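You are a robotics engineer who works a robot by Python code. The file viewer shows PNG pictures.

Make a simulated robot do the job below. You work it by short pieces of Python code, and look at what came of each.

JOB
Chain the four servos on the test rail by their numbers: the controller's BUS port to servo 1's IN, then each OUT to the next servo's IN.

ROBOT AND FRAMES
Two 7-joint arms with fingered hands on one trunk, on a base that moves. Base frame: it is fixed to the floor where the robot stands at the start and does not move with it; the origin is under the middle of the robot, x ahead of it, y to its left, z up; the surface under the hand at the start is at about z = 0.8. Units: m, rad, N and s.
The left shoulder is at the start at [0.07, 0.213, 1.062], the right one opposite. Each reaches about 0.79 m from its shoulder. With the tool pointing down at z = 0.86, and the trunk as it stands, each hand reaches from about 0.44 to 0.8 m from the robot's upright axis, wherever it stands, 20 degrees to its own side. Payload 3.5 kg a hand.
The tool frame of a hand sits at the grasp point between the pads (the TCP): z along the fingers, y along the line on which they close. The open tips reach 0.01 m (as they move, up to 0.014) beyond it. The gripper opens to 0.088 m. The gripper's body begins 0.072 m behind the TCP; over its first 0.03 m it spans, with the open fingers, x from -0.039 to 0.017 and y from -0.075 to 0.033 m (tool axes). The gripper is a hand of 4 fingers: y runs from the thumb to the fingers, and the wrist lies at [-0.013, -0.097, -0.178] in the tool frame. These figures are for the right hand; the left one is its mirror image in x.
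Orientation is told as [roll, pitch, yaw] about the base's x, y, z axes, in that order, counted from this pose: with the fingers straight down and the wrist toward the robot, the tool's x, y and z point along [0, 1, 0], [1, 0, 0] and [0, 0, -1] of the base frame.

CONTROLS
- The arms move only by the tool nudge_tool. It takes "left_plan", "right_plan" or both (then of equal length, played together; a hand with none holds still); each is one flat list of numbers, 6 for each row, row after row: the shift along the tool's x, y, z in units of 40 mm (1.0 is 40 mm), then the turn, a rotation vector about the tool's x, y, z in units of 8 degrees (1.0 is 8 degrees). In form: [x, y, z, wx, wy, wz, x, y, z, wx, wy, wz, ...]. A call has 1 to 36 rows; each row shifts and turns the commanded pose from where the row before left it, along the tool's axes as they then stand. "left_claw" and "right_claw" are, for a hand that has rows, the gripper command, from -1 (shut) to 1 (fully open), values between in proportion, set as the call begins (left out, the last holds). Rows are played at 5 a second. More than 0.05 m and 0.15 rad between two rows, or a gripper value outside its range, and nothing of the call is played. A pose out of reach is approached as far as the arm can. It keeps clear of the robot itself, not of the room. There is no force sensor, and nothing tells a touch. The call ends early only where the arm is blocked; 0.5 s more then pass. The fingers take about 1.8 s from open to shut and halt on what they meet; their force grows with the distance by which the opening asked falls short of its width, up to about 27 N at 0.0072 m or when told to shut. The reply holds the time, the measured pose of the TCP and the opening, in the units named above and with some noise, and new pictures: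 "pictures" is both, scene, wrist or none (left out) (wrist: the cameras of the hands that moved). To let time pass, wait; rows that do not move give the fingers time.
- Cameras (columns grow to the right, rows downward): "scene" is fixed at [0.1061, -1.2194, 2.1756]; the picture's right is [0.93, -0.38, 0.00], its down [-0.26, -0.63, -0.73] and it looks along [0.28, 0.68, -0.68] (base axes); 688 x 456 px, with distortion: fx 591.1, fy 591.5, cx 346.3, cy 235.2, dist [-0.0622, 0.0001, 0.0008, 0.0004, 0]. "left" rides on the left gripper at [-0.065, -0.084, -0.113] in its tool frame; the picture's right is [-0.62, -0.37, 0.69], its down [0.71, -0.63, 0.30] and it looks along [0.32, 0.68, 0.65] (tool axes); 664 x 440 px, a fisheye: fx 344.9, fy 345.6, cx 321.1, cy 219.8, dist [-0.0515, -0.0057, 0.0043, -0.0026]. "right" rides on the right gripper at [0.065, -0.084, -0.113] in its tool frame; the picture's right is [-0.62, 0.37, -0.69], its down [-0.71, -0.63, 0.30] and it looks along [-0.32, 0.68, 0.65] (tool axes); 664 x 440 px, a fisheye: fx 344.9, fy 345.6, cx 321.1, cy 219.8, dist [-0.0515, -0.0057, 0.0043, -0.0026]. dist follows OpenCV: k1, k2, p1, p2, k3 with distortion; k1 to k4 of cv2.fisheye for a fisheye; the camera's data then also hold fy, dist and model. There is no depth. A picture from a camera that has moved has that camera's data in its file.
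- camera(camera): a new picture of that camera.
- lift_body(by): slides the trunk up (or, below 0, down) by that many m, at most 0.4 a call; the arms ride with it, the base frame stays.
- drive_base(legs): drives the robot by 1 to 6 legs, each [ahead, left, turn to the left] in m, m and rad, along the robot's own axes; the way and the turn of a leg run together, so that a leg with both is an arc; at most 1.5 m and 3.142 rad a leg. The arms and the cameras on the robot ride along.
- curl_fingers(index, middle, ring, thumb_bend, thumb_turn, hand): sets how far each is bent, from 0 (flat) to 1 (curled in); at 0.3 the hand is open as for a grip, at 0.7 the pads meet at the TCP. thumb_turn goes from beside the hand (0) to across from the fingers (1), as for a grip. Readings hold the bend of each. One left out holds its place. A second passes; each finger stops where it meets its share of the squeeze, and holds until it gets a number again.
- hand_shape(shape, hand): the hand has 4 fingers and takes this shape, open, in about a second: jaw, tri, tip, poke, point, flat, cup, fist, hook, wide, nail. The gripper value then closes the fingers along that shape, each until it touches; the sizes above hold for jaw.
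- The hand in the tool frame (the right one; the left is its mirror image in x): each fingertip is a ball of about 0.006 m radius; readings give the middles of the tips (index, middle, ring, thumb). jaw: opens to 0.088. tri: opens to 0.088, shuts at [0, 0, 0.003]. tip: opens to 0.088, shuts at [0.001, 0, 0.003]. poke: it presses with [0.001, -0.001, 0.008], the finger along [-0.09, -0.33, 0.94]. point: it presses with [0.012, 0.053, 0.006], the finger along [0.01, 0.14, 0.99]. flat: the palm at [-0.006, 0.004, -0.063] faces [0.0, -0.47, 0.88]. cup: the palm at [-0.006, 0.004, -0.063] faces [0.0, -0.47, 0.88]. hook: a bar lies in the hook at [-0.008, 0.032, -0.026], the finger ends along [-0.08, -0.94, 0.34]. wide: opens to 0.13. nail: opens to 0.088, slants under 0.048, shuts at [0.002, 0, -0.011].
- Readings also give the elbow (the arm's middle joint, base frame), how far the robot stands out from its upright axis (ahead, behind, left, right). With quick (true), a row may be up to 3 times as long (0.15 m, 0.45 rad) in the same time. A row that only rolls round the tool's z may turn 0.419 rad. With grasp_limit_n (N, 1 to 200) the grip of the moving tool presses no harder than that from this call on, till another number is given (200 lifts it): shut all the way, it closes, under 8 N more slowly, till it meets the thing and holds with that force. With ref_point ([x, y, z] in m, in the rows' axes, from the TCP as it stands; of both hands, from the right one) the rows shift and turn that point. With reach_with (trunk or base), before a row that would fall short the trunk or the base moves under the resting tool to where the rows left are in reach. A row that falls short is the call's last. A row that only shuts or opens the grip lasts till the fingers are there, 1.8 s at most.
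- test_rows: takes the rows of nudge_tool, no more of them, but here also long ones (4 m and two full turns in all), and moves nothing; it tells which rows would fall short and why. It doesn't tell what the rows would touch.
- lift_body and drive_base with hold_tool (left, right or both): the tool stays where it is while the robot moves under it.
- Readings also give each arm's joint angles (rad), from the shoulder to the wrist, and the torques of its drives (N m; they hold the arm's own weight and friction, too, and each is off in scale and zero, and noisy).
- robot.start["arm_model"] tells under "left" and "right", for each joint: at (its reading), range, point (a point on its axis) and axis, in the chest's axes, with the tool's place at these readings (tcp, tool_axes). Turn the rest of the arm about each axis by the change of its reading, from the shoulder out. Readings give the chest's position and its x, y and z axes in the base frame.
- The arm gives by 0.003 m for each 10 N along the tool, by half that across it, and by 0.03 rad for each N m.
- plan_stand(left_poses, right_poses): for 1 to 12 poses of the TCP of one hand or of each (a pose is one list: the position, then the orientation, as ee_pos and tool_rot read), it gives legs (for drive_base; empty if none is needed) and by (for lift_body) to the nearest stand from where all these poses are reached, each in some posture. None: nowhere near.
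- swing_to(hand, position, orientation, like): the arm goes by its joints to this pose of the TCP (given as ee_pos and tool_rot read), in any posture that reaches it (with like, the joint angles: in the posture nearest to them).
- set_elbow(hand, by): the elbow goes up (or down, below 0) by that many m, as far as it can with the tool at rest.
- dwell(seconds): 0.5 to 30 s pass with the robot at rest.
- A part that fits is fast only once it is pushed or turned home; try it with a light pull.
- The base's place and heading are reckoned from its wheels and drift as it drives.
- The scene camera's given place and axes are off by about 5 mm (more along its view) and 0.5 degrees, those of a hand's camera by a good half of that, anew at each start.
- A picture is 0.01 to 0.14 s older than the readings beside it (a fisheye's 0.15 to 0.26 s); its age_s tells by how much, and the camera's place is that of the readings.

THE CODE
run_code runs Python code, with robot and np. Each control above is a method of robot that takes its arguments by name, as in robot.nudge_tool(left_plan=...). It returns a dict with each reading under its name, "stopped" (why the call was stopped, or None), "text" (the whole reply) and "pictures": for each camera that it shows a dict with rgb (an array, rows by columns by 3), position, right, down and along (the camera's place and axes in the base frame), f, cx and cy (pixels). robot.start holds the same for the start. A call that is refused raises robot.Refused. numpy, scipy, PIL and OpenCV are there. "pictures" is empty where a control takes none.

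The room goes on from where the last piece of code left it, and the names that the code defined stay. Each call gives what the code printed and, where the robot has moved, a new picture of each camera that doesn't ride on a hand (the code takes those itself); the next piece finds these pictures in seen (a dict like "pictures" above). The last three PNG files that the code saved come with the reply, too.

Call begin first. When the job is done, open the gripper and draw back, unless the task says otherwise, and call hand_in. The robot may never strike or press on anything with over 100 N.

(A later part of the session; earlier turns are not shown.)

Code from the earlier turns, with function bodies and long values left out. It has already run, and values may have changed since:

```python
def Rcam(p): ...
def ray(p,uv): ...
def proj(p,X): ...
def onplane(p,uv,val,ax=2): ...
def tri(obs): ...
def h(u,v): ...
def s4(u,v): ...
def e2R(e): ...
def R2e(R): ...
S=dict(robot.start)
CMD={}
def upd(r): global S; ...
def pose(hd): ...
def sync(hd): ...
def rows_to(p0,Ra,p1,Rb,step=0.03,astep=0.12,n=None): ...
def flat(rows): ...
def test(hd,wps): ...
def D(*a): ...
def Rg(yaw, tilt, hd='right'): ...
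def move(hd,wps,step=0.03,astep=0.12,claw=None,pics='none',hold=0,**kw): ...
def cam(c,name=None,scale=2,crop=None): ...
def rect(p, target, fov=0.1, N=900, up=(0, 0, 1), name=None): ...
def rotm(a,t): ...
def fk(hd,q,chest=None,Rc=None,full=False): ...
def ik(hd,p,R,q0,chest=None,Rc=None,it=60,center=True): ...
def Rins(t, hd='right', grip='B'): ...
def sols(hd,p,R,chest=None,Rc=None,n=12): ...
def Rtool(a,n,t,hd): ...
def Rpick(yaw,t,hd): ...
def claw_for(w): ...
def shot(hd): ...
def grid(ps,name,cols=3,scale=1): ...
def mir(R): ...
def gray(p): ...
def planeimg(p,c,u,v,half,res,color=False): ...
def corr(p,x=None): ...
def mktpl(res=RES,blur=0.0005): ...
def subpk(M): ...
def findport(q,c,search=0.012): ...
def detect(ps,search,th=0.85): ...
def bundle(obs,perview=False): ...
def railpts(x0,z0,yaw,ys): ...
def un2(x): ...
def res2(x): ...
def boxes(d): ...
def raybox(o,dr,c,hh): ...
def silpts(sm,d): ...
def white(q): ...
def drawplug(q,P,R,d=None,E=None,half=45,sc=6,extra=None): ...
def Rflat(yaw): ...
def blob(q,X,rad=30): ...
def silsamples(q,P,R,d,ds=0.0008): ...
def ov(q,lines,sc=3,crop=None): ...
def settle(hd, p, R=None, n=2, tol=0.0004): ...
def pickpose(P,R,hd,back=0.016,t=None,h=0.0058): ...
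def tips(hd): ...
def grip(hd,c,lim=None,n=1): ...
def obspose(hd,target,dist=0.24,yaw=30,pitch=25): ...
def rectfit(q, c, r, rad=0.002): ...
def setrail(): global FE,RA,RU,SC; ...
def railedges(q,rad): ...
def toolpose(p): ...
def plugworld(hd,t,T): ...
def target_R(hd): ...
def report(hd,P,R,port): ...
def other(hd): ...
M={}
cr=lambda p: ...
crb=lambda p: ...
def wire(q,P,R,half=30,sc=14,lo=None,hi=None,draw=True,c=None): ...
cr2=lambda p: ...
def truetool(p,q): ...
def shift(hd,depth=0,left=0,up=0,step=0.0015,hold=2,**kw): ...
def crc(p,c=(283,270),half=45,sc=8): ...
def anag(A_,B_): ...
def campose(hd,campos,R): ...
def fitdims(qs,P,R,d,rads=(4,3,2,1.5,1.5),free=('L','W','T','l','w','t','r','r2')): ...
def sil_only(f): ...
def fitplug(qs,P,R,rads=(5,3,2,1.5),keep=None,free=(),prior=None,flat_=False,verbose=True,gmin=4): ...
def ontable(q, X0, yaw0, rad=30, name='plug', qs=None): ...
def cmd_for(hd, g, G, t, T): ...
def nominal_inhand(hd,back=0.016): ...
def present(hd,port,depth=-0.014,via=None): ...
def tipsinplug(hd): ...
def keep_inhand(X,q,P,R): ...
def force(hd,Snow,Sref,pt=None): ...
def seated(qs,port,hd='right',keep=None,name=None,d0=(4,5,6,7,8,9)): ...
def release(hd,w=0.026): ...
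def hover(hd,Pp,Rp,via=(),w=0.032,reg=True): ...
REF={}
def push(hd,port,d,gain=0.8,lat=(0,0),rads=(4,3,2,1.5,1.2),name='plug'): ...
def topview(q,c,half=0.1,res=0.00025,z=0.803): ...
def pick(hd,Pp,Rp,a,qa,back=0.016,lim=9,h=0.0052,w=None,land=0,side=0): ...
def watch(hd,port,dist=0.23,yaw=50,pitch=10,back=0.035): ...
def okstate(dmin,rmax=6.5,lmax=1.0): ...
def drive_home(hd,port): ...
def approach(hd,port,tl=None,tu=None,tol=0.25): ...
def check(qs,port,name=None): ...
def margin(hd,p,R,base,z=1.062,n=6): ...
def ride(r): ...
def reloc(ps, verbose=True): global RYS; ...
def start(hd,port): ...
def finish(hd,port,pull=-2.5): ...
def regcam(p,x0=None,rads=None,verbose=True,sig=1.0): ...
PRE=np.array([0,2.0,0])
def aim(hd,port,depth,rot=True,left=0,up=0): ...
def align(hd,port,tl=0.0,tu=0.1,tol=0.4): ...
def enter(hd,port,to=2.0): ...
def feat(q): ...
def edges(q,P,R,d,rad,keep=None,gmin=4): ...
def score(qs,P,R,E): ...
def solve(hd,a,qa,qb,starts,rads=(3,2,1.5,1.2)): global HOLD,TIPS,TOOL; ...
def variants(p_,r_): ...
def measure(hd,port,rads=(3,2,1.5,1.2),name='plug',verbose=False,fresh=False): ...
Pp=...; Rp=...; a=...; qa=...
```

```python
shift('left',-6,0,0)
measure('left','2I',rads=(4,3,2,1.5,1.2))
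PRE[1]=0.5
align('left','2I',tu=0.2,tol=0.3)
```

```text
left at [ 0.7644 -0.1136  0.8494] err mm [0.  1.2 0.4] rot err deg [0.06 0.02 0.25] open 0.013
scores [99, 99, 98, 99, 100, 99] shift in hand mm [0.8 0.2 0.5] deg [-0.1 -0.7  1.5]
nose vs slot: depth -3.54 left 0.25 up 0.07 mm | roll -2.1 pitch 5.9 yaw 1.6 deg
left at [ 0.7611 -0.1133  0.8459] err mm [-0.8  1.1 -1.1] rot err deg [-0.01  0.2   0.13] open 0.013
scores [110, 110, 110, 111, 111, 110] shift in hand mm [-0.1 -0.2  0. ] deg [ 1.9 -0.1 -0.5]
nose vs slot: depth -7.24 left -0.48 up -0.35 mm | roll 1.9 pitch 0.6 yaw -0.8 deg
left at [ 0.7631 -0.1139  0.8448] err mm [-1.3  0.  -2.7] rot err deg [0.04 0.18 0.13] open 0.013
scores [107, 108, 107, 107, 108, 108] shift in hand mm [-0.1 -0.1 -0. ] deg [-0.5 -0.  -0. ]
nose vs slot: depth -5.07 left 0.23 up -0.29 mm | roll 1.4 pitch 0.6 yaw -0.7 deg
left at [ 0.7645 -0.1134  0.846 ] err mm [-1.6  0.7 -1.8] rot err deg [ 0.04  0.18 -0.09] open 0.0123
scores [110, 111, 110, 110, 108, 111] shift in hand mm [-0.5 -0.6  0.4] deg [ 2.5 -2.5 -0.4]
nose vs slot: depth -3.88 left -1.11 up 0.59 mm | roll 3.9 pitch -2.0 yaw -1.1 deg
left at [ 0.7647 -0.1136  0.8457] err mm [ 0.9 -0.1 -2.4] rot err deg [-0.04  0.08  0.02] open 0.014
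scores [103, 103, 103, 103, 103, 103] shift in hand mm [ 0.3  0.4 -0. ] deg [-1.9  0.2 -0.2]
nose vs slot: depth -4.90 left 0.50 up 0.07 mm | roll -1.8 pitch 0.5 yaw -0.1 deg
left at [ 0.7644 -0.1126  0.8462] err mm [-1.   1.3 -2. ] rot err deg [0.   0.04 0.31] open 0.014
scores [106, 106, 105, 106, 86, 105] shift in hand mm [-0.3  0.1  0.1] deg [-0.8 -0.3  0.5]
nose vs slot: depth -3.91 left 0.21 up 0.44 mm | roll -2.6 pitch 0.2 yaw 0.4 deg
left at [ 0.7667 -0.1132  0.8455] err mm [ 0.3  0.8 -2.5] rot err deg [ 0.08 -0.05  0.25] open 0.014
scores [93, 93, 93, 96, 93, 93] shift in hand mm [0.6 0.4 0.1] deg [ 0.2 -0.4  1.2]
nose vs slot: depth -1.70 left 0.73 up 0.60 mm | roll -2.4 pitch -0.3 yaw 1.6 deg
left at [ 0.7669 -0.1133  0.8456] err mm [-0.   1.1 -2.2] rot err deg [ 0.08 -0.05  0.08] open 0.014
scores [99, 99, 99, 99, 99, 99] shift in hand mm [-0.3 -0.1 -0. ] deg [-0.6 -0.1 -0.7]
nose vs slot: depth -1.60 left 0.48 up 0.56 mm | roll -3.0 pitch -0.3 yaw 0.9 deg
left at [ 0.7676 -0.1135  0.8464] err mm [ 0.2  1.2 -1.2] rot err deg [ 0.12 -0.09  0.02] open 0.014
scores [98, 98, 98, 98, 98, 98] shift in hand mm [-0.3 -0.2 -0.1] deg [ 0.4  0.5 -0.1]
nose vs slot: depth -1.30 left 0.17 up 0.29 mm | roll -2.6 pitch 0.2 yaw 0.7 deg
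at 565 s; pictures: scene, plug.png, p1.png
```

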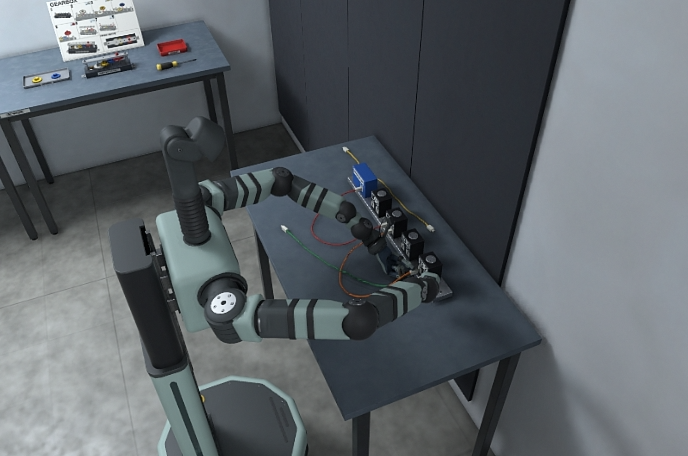

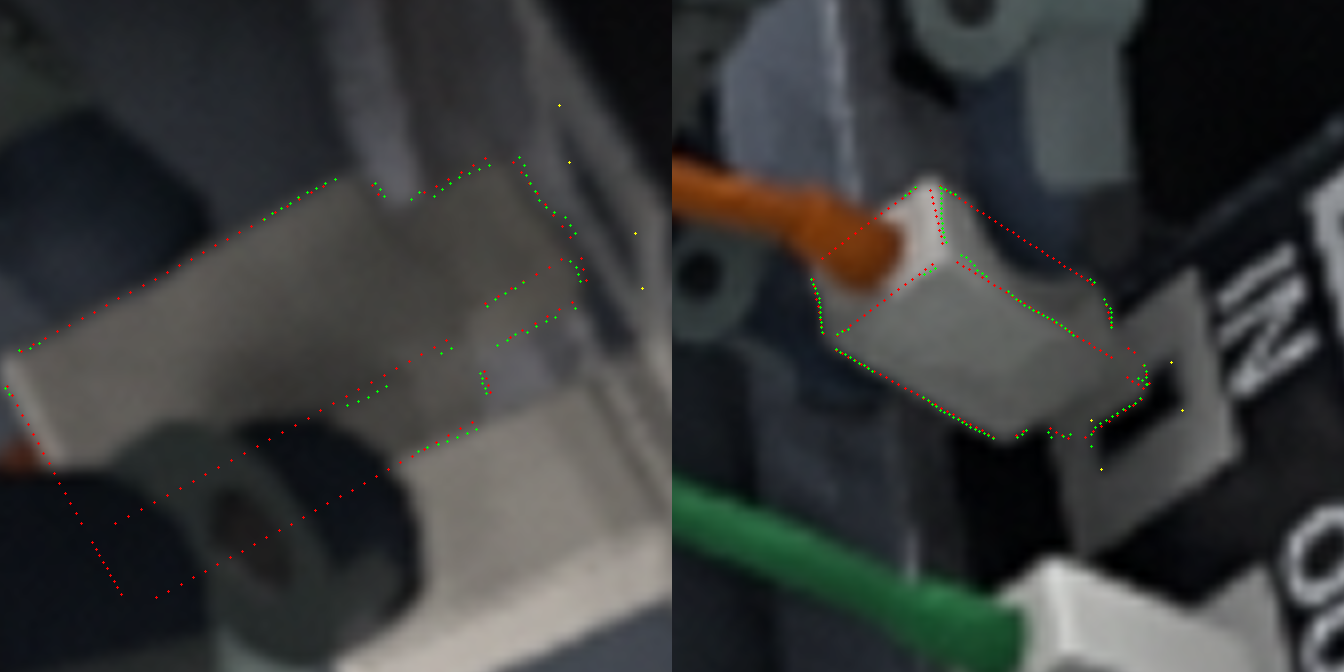

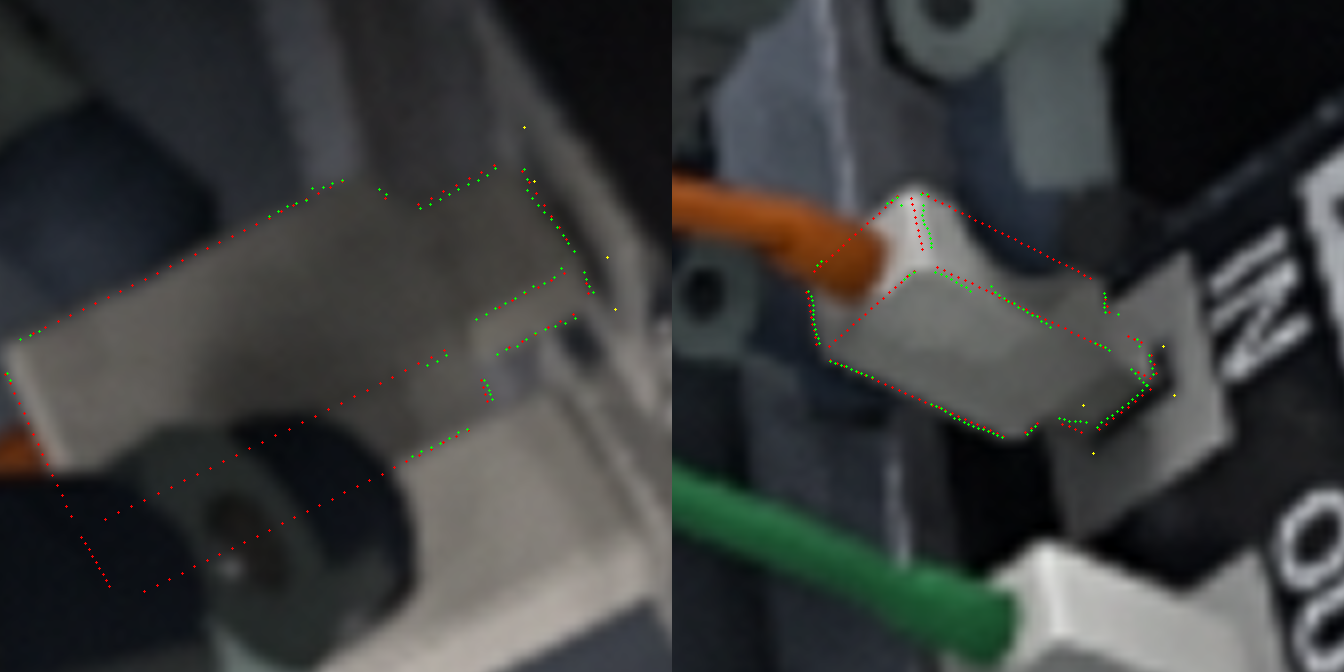

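```python
enter('left','2I')
if okstate(-0.4,lmax=0.9):
    push('left','2I',2.0,gain=0.4,name='p1')
```

```text
left at [ 0.7699 -0.1135  0.8469] err mm [-0.9  1.3 -0.6] rot err deg [0.05 0.   0.19] open 0.0133
scores [71, 71, 71, 71, 71, 71] shift in hand mm [-0.2 -0.1 -0.7] deg [ 0.4  3.3 -1.4]
nose vs slot: depth 0.66 left -0.05 up -0.85 mm | roll -2.1 pitch 3.5 yaw -0.5 deg
force [ 2.5 -0.7 -0.2]
HALT
at 567 s; pictures: scene, plug.png
```

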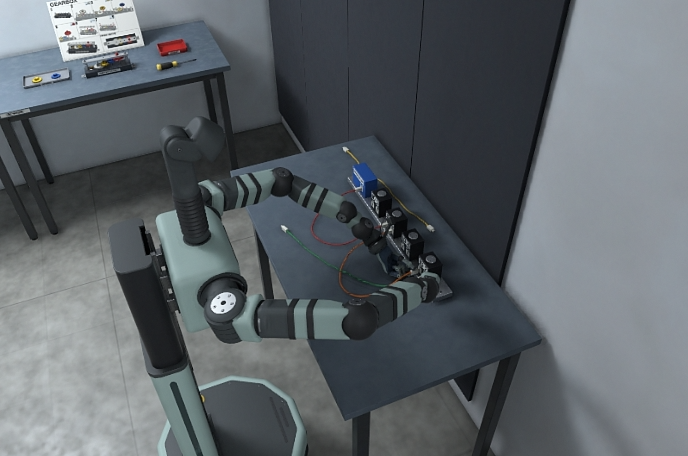

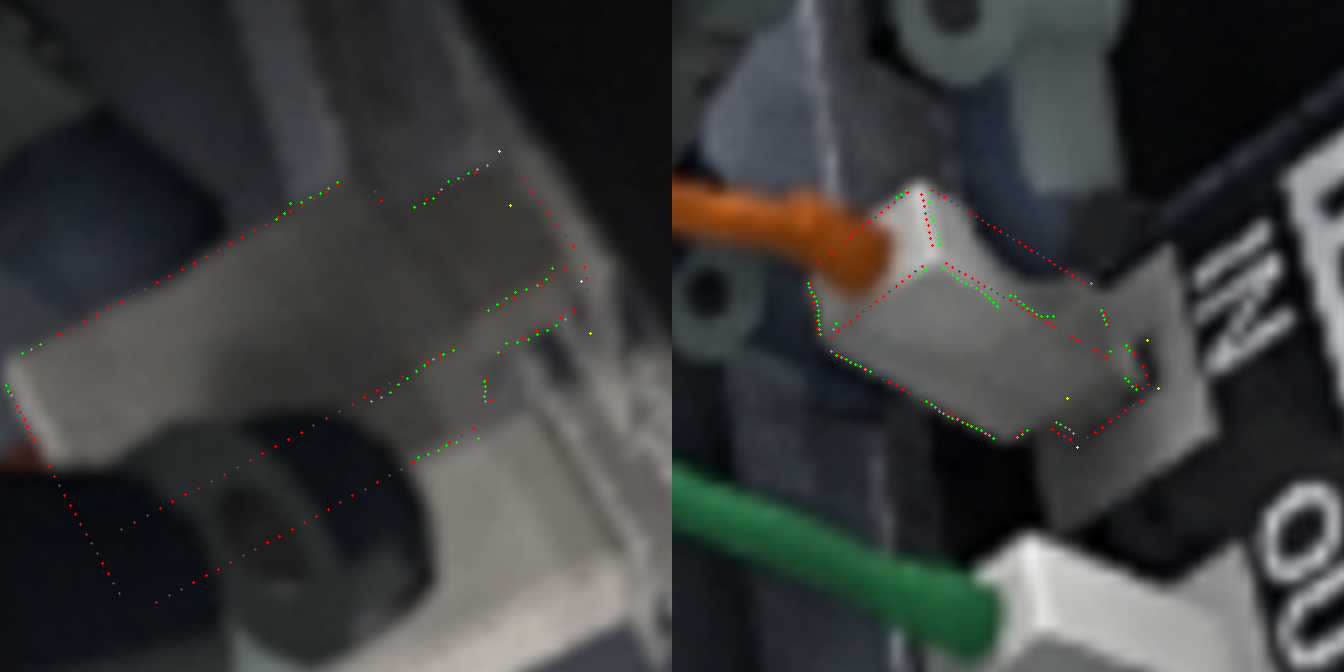

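```python
push('left','2I',1.5,gain=0.0,name='p1')
```

```text
left at [ 0.7697 -0.1128  0.8459] err mm [-2.5  1.9 -1.6] rot err deg [0.06 0.01 0.14] open 0.0121
scores [77, 77, 77, 77, 77, 76] shift in hand mm [-0.6  0.2  0.1] deg [ 0.7 -0.8  1. ]
nose vs slot: depth 1.02 left -0.16 up -0.92 mm | roll -1.4 pitch 2.8 yaw 0.5 deg
force [ 3.5 -0.5 -0.1] tips [[-13.4, 9.9, 2.9], [-13.5, -11.4, 3.0]]
at 568 s; pictures: scene, p1.png
```

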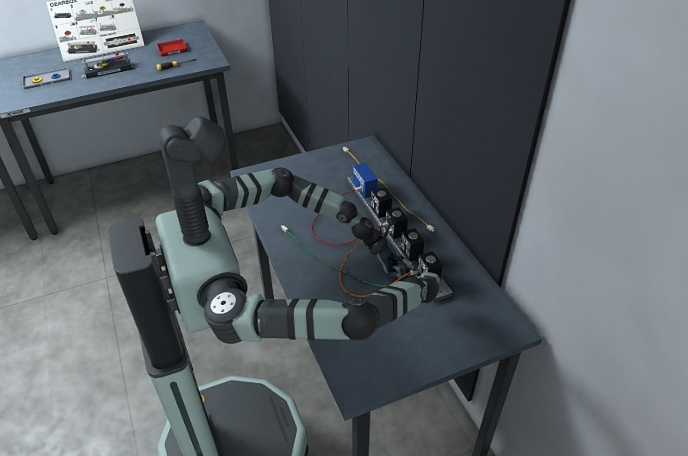

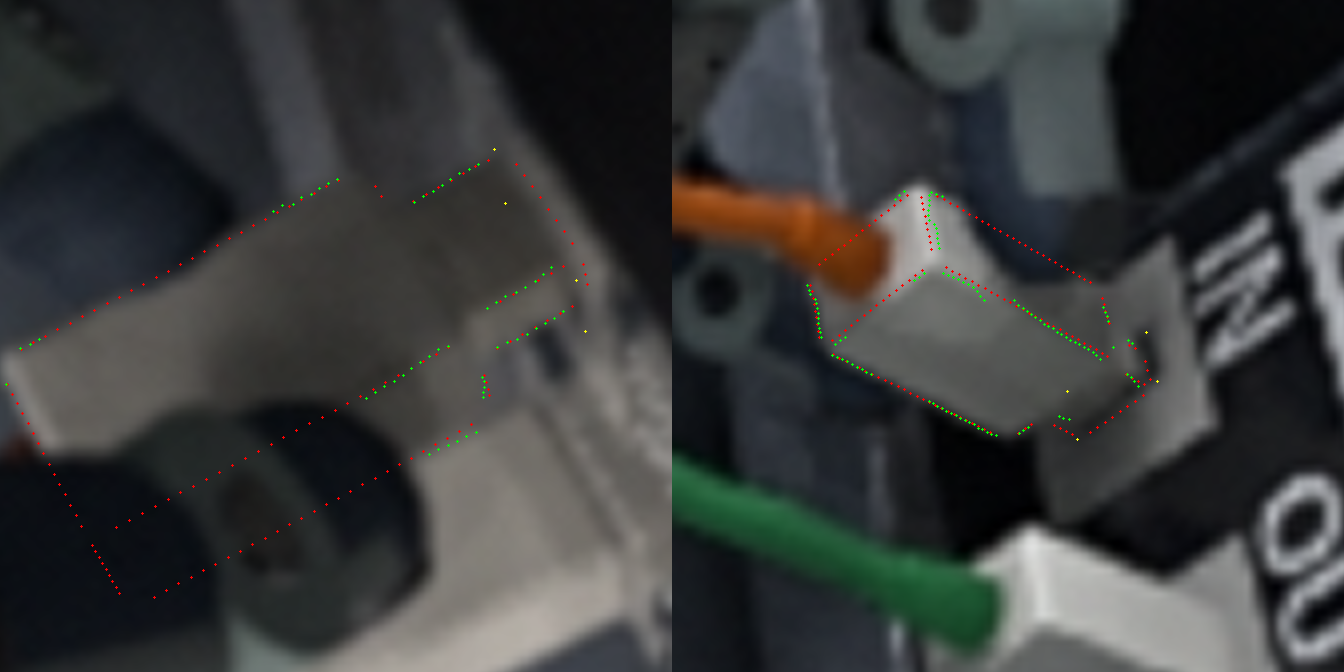

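```python
shift('left',-2.0,0,0.0,hold=1)
shift('left',0,0,1.2,hold=1)
measure('left','2I',name='p1')
print(force('left',S,REF['left']))
push('left','2I',2.0,gain=0.0,name='p2')
```

```text
left at [ 0.7696 -0.1141  0.8471] err mm [-0.7  0.7 -0.4] rot err deg [ 0.08 -0.05  0.14] open 0.0117
left at [ 0.7691 -0.1137  0.8479] err mm [-1.2  1.1 -0.8] rot err deg [ 0.09 -0.04 -0.09] open 0.0128
scores [83, 83, 84, 83, 84, 84] shift in hand mm [ 0.9 -0.1 -0.8] deg [-1.5  2.3 -0.3]
nose vs slot: depth 0.93 left -0.11 up -0.72 mm | roll -2.9 pitch 5.1 yaw 0.2 deg
(array([0.8, 0.7, 0.8]), array([-0.06,  0.11, -0.08,  0.11, -0.04,  0.  ,  0.03]))
left at [ 0.7713 -0.1141  0.8481] err mm [-0.9  0.6 -0.6] rot err deg [-0.    0.11  0.02] open 0.0131
scores [66, 66, 66, 66, 66, 66] shift in hand mm [-1.1 -0.   0.2] deg [ 1.4  0.  -0.7]
nose vs slot: depth 1.32 left -0.11 up -0.82 mm | roll -1.4 pitch 5.1 yaw -0.5 deg
force [ 3.1 -0.4  0.2] tips [[-12.8, 9.9, 1.7], [-14.0, -11.4, 2.6]]
at 572 s; pictures: scene, p1.png, p2.png
```

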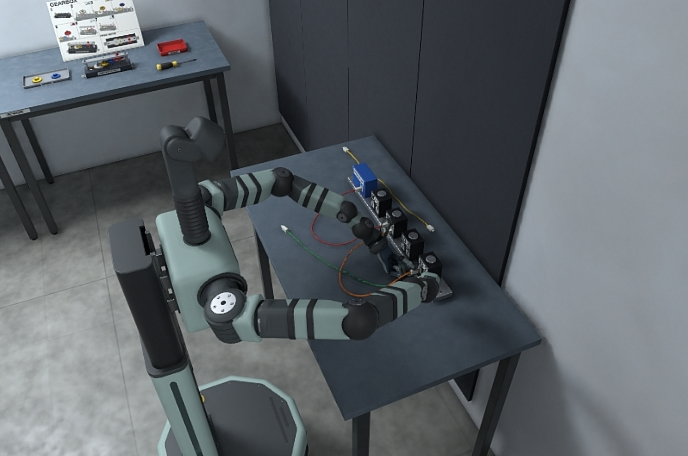

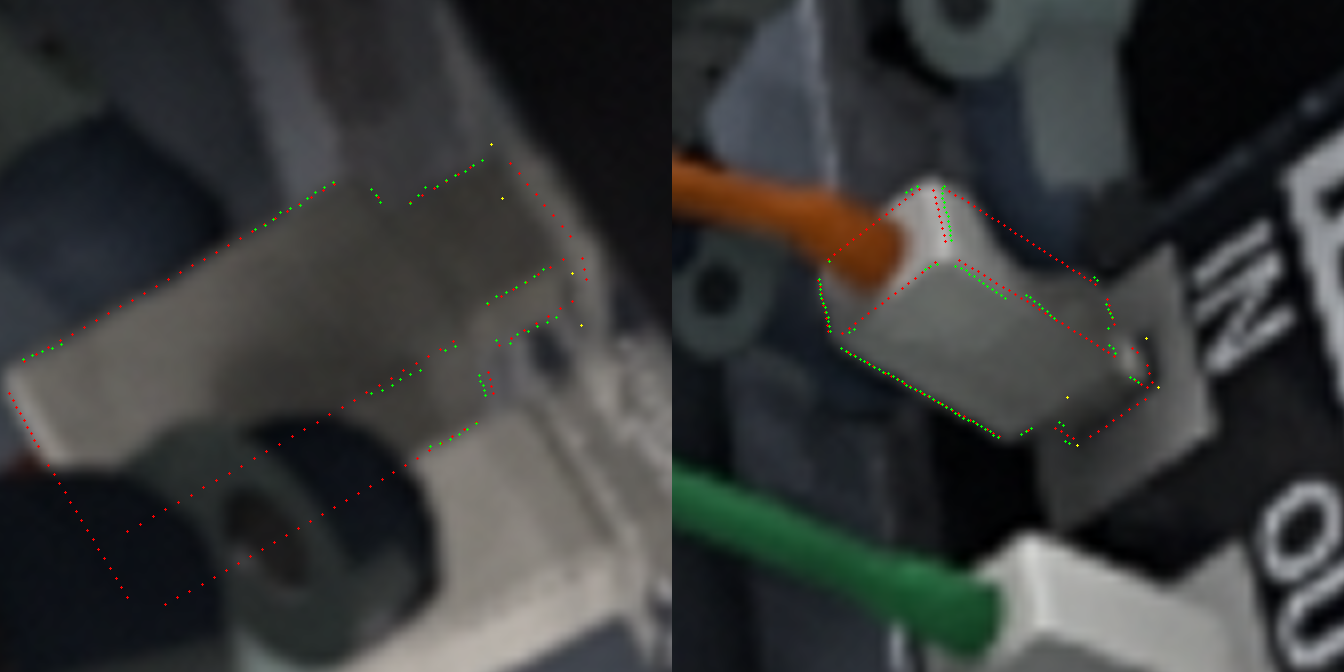

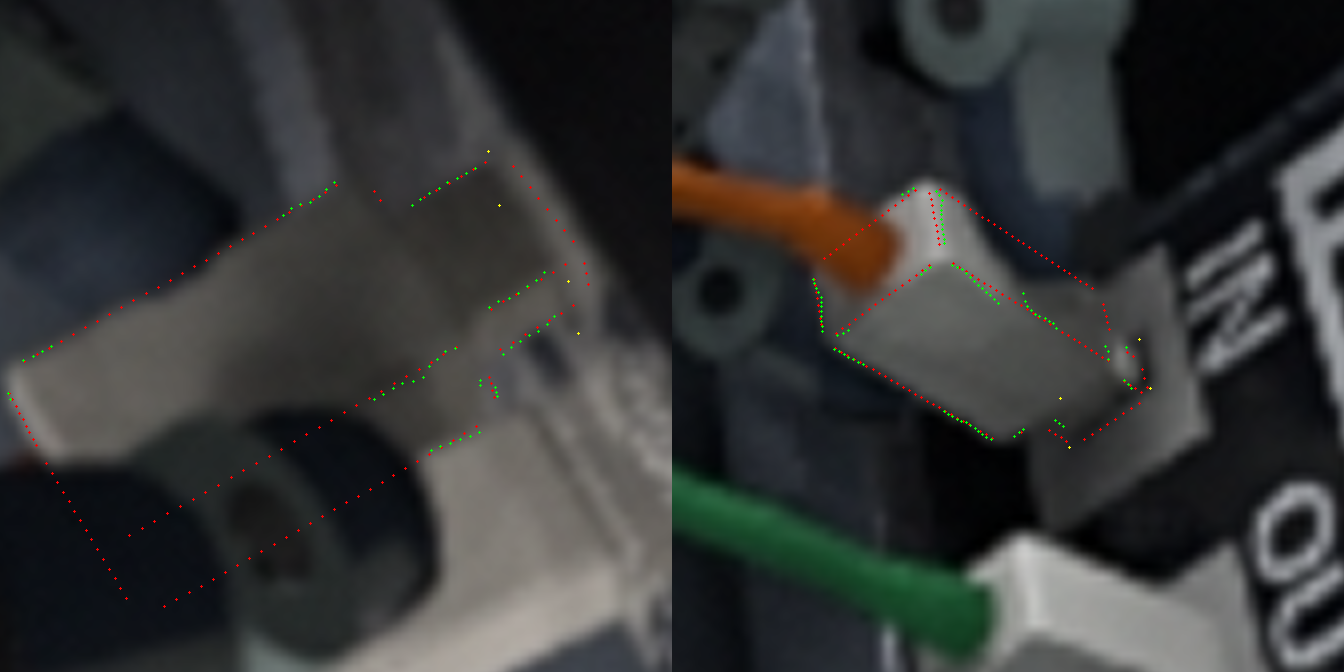

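```python
shift('left',0,0,-1.6,hold=1)
push('left','2I',2.0,gain=0.0,name='p1')
```

```text
left at [ 0.7706 -0.1137  0.8463] err mm [-1.6  1.  -0.8] rot err deg [ 0.04 -0.01  0.31] open 0.0129
left at [ 0.7712 -0.1143  0.8458] err mm [-3.   0.4 -1.3] rot err deg [0.02 0.05 0.08] open 0.0129
scores [86, 86, 86, 86, 86, 85] shift in hand mm [-1.   0.3  1.3] deg [ 0.7 -4.1  2. ]
nose vs slot: depth 1.19 left 0.05 up -0.54 mm | roll -0.8 pitch 1.0 yaw 1.4 deg
force [ 4.8 -0.6 -0.3] tips [[-11.5, 10.8, 3.3], [-13.2, -11.3, 2.7]]
at 574 s; pictures: scene, p1.png
```

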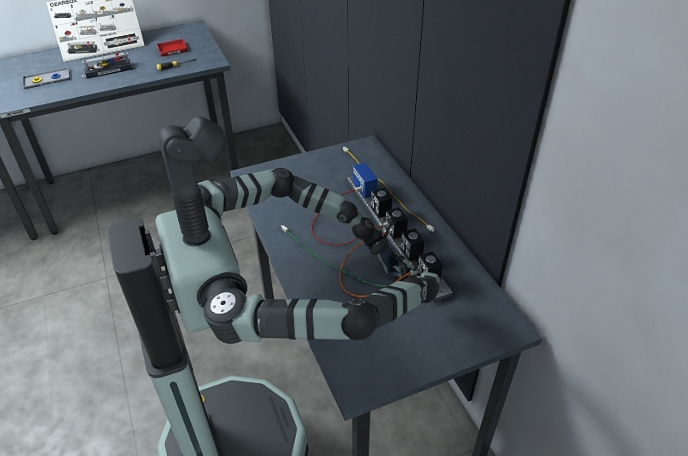

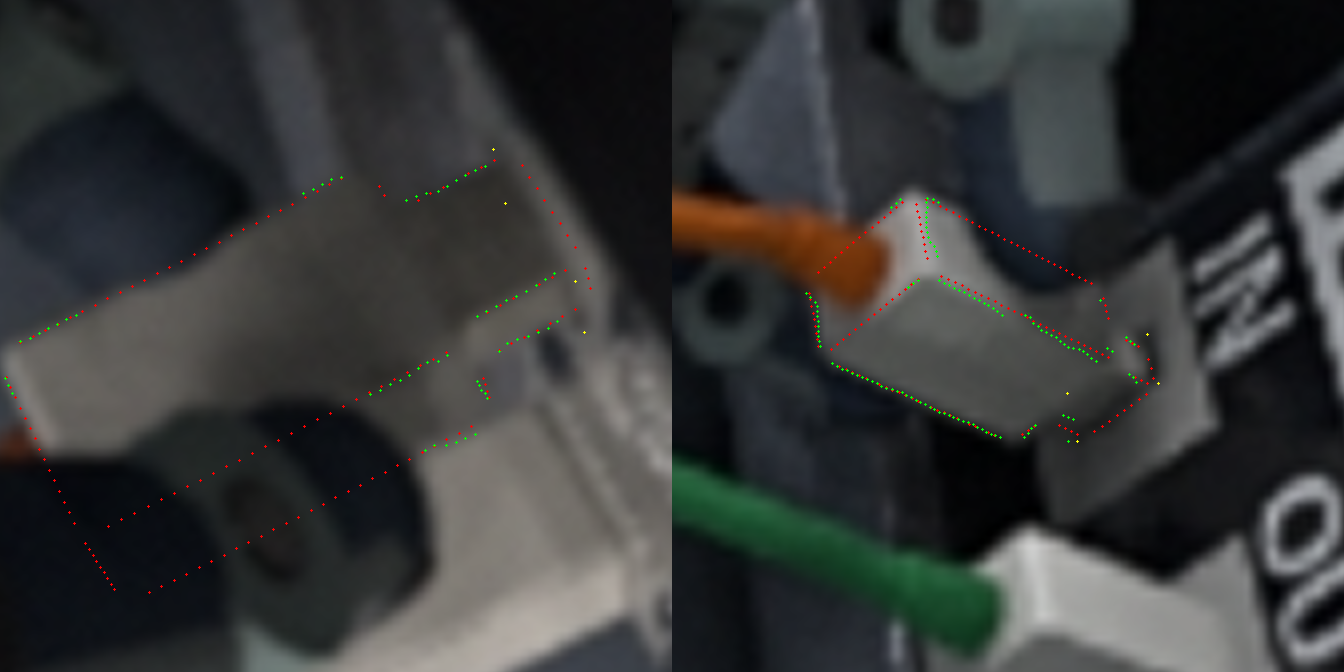

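```python
push('left','2I',2.0,gain=0.0,name='p1')
if M['F'][0]<8 and abs(M['rv']).max()<6:
    push('left','2I',1.5,gain=0.3,name='p2')
```

```text
left at [ 0.7716 -0.1143  0.8456] err mm [-4.6  0.4 -1.5] rot err deg [-0.06  0.06 -0.15] open 0.0128
scores [78, 78, 78, 78, 78, 78] shift in hand mm [0.  0.1 0.4] deg [0.6 0.3 0.1]
nose vs slot: depth 1.63 left 0.14 up -0.40 mm | roll -0.2 pitch 1.3 yaw 1.3 deg
force [ 7.6 -0.9 -1.8] tips [[-11.3, 10.0, 2.5], [-12.0, -10.9, 3.2]]
left at [ 0.7727 -0.1141  0.8464] err mm [-5.   0.4 -0.6] rot err deg [ 0.01  0.05 -0.09] open 0.0128
scores [83, 83, 83, 83, 83, 82] shift in hand mm [-1.  -0.2 -0.1] deg [ 0.9  0.3 -0.6]
nose vs slot: depth 1.64 left -0.09 up -0.45 mm | roll 0.7 pitch 1.6 yaw 0.7 deg
force [ 9.3 -1.  -1.6] tips [[-11.9, 10.9, 2.6], [-12.4, -11.0, 3.3]]
at 576 s; pictures: scene, p1.png, p2.png
```

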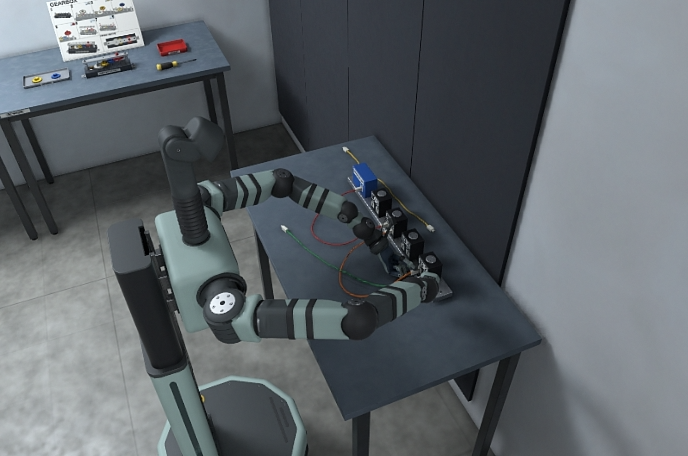

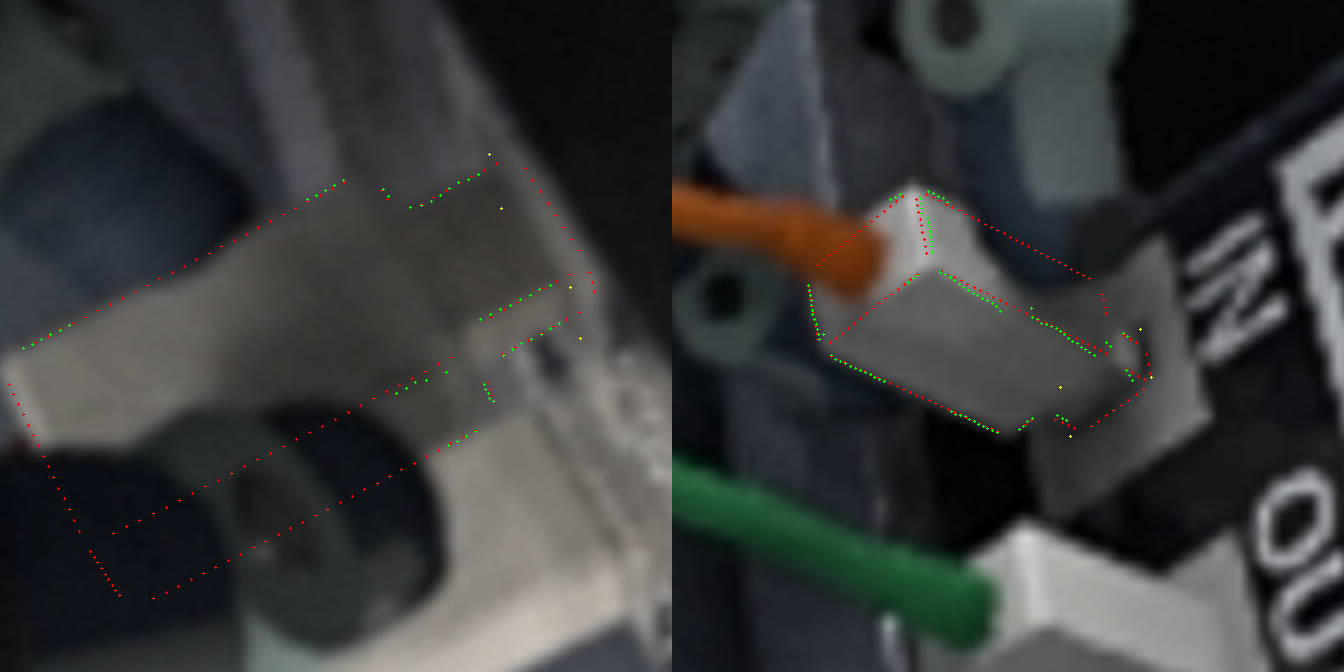

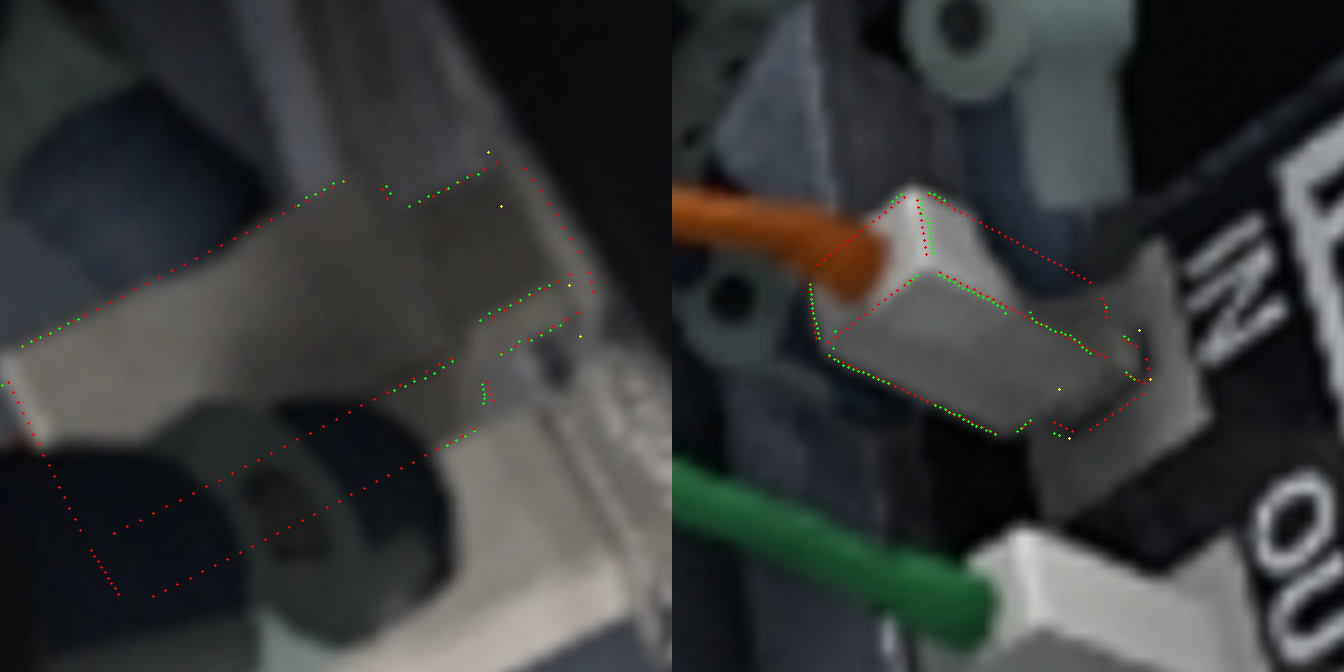

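```python
push('left','2I',0.0,gain=0.0,lat=(0,0.9),name='p1')
```

```text
left at [ 0.7728 -0.1142  0.8464] err mm [-4.9  0.3 -1.5] rot err deg [ 0.01  0.05 -0.04] open 0.013
scores [74, 74, 74, 74, 74, 74] shift in hand mm [-0.   0.1 -0.1] deg [-0.2  0.1  0.1]
nose vs slot: depth 1.58 left 0.00 up -0.43 mm | roll 0.6 pitch 1.7 yaw 0.8 deg
force [ 9.1 -0.8 -1.4] tips [[-9.8, 10.1, 1.6], [-12.4, -11.0, 3.2]]
at 577 s; pictures: scene, p1.png
```

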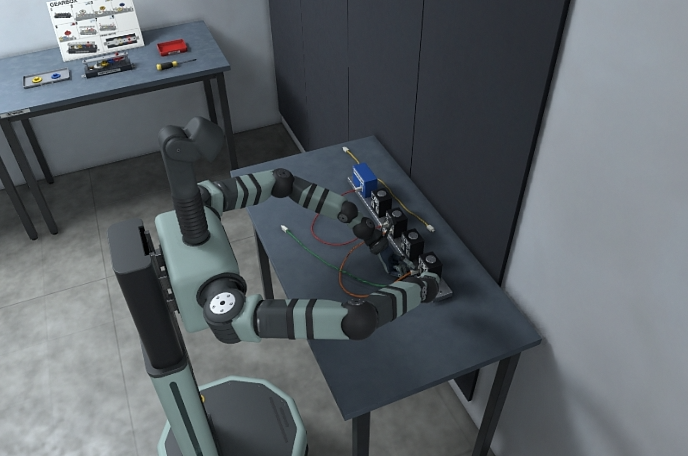

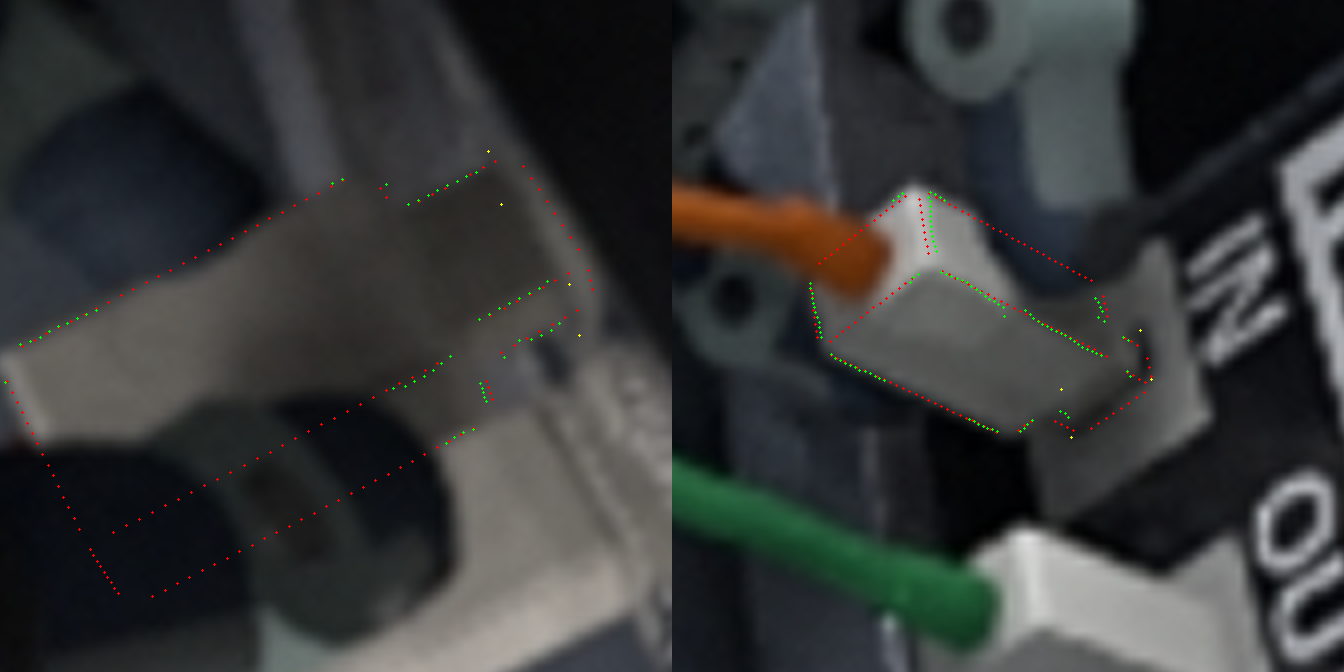

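```python
shift('left',-1.5,0,0,hold=1)
for lat in [(0,1.5),(1.5,0),(-3.0,0),(1.5,-2.5),(0,-1.5)]:
    push('left','2I',0.0,gain=0.0,lat=lat,name='p1')
    if M['e'][0]>0.0022 or abs(M['rv']).max()>8: break
```

```text
left at [ 0.7722 -0.1144  0.8468] err mm [-4.   0.2 -1.1] rot err deg [ 0.    0.04 -0.15] open 0.0118
left at [ 0.7724 -0.114   0.8476] err mm [-3.8  0.6 -1.8] rot err deg [0.03 0.06 0.02] open 0.0118
scores [74, 74, 74, 74, 74, 74] shift in hand mm [ 0.7 -0.  -0.8] deg [-0.3  2.2 -0.9]
nose vs slot: depth 1.80 left 0.01 up -0.33 mm | roll 0.3 pitch 3.9 yaw 0.0 deg
force [ 6.3 -0.3 -0.3] tips [[-11.9, 10.8, 1.7], [-12.2, -11.7, 2.9]]
left at [ 0.772  -0.1144  0.8481] err mm [-4.2 -1.3 -1.3] rot err deg [ 0.04  0.07 -0.15] open 0.0118
scores [70, 70, 70, 70, 70, 69] shift in hand mm [-0.1 -0.6 -0.3] deg [-2.5  1.6 -2.2]
nose vs slot: depth 1.71 left -0.08 up -0.16 mm | roll -2.1 pitch 5.5 yaw -2.3 deg
force [ 6.3  0.4 -0.1] tips [[-11.5, 10.7, 2.2], [-12.5, -11.9, 2.5]]
left at [ 0.773  -0.1146  0.8478] err mm [-3.3  1.5 -1.6] rot err deg [ 0.02  0.13 -0.09] open 0.0119
scores [71, 70, 71, 70, 71, 71] shift in hand mm [ 0.5  1.3 -0.1] deg [1.1 0.4 4.4]
nose vs slot: depth 2.45 left -0.11 up -0.34 mm | roll -1.3 pitch 5.8 yaw 2.2 deg
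force [ 7.5 -1.4 -1. ] tips [[-11.9, 10.7, 1.7], [-12.9, -11.8, 2.4]]
at 581 s; pictures: scene, p1.png
```

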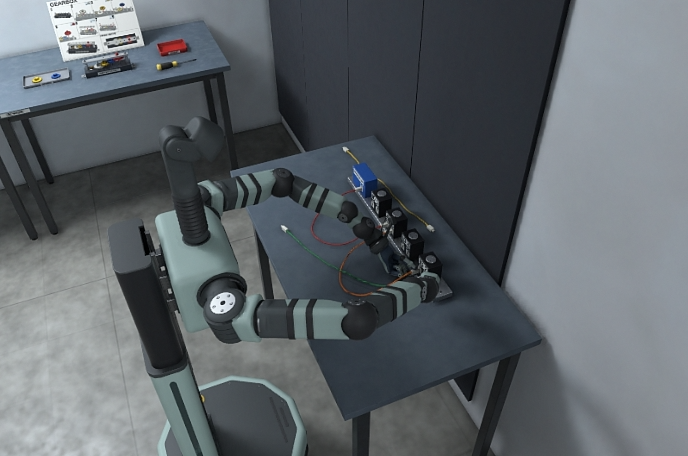

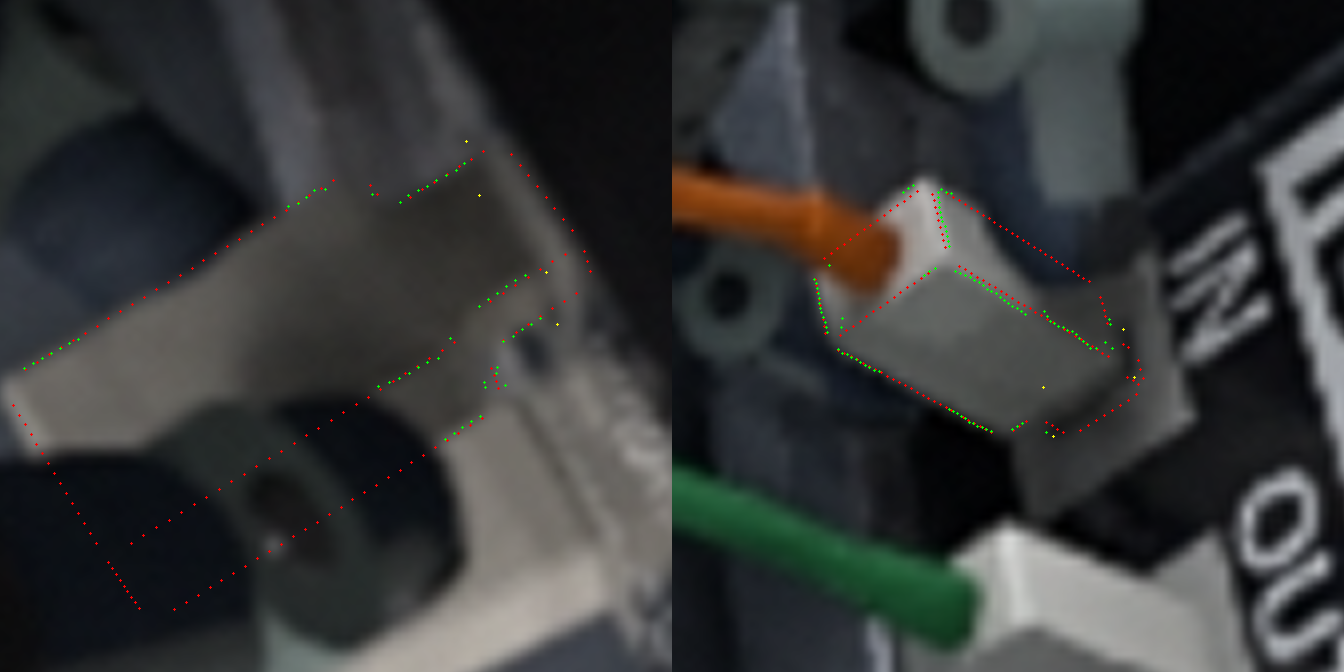

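```python
push('left','2I',1.0,gain=0.0,lat=(1.0,-2.2),name='p1')
```

```text
left at [ 0.7732 -0.1142  0.8469] err mm [-4.1  0.8 -0.3] rot err deg [ 0.   -0.04 -0.15] open 0.0118
scores [76, 77, 77, 76, 76, 77] shift in hand mm [-0.9 -0.1  0.9] deg [ 0.5 -1.9  0.6]
nose vs slot: depth 1.98 left -0.11 up -0.36 mm | roll -0.8 pitch 3.7 yaw 2.7 deg
force [ 9.  -1.1 -3.1] tips [[-10.5, 11.3, 1.7], [-12.6, -11.1, 3.4]]
at 582 s; pictures: scene, p1.png
```

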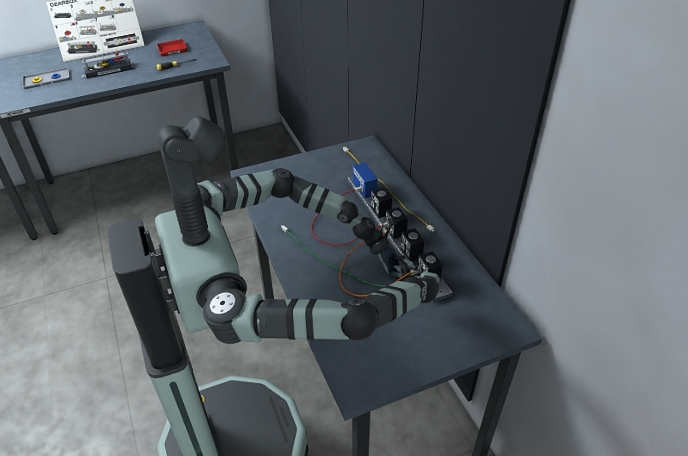

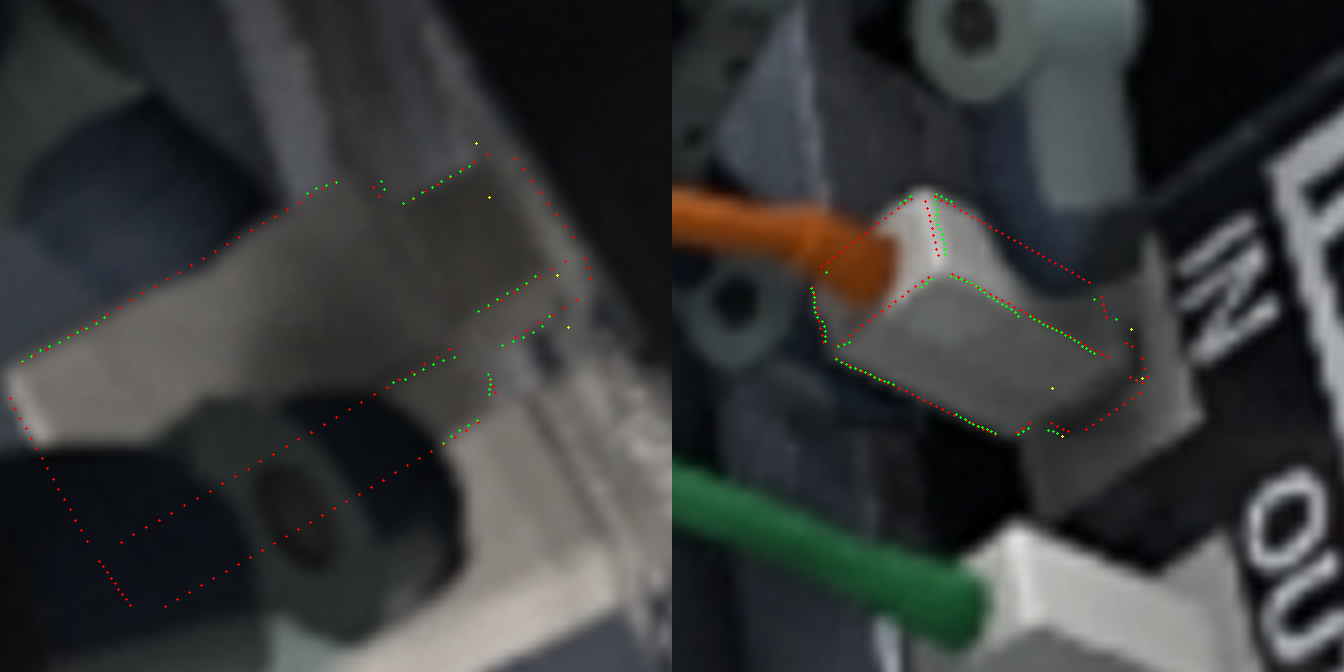

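```python
grip('left',-1,14,1)
push('left','2I',0.5,gain=0.0,lat=(1.5,0.3),name='p1')
if M['e'][0]<0.0072 and abs(M['rv']).max()<7:
    push('left','2I',1.5,gain=0.3,name='p2')
```

```text
open 0.0124 [-0.0008, 0.0108, 0.0029] [-0.0005, -0.0114, 0.0013] [ 0.774  -0.1145  0.8446]
left at [ 0.7753 -0.1131  0.8455] err mm [-2.4  0.4 -2. ] rot err deg [0.05 0.   0.14] open 0.0119
scores [70, 70, 70, 71, 70, 71] shift in hand mm [-0.3 -1.3  0.5] deg [ 0.4 -3.4 -5. ]
nose vs slot: depth 2.69 left -0.10 up -0.11 mm | roll -0.3 pitch 0.4 yaw -2.4 deg
force [ 6.6  0.1 -0.6] tips [[-11.0, 10.9, 2.4], [-12.0, -11.3, 3.7]]
left at [ 0.7758 -0.1128  0.8455] err mm [-3.4  1.  -1.9] rot err deg [ 0.02  0.05 -0.21] open 0.0119
scores [76, 76, 76, 76, 76, 76] shift in hand mm [-0.2 -0.2 -0. ] deg [ 0.  -0.  -1.1]
nose vs slot: depth 2.85 left -0.18 up -0.09 mm | roll -0.3 pitch 0.4 yaw -3.5 deg
force [ 7.9 -0.9 -1. ] tips [[-10.8, 10.9, 2.3], [-11.8, -11.3, 3.6]]
at 585 s; pictures: scene, p1.png, p2.png
```

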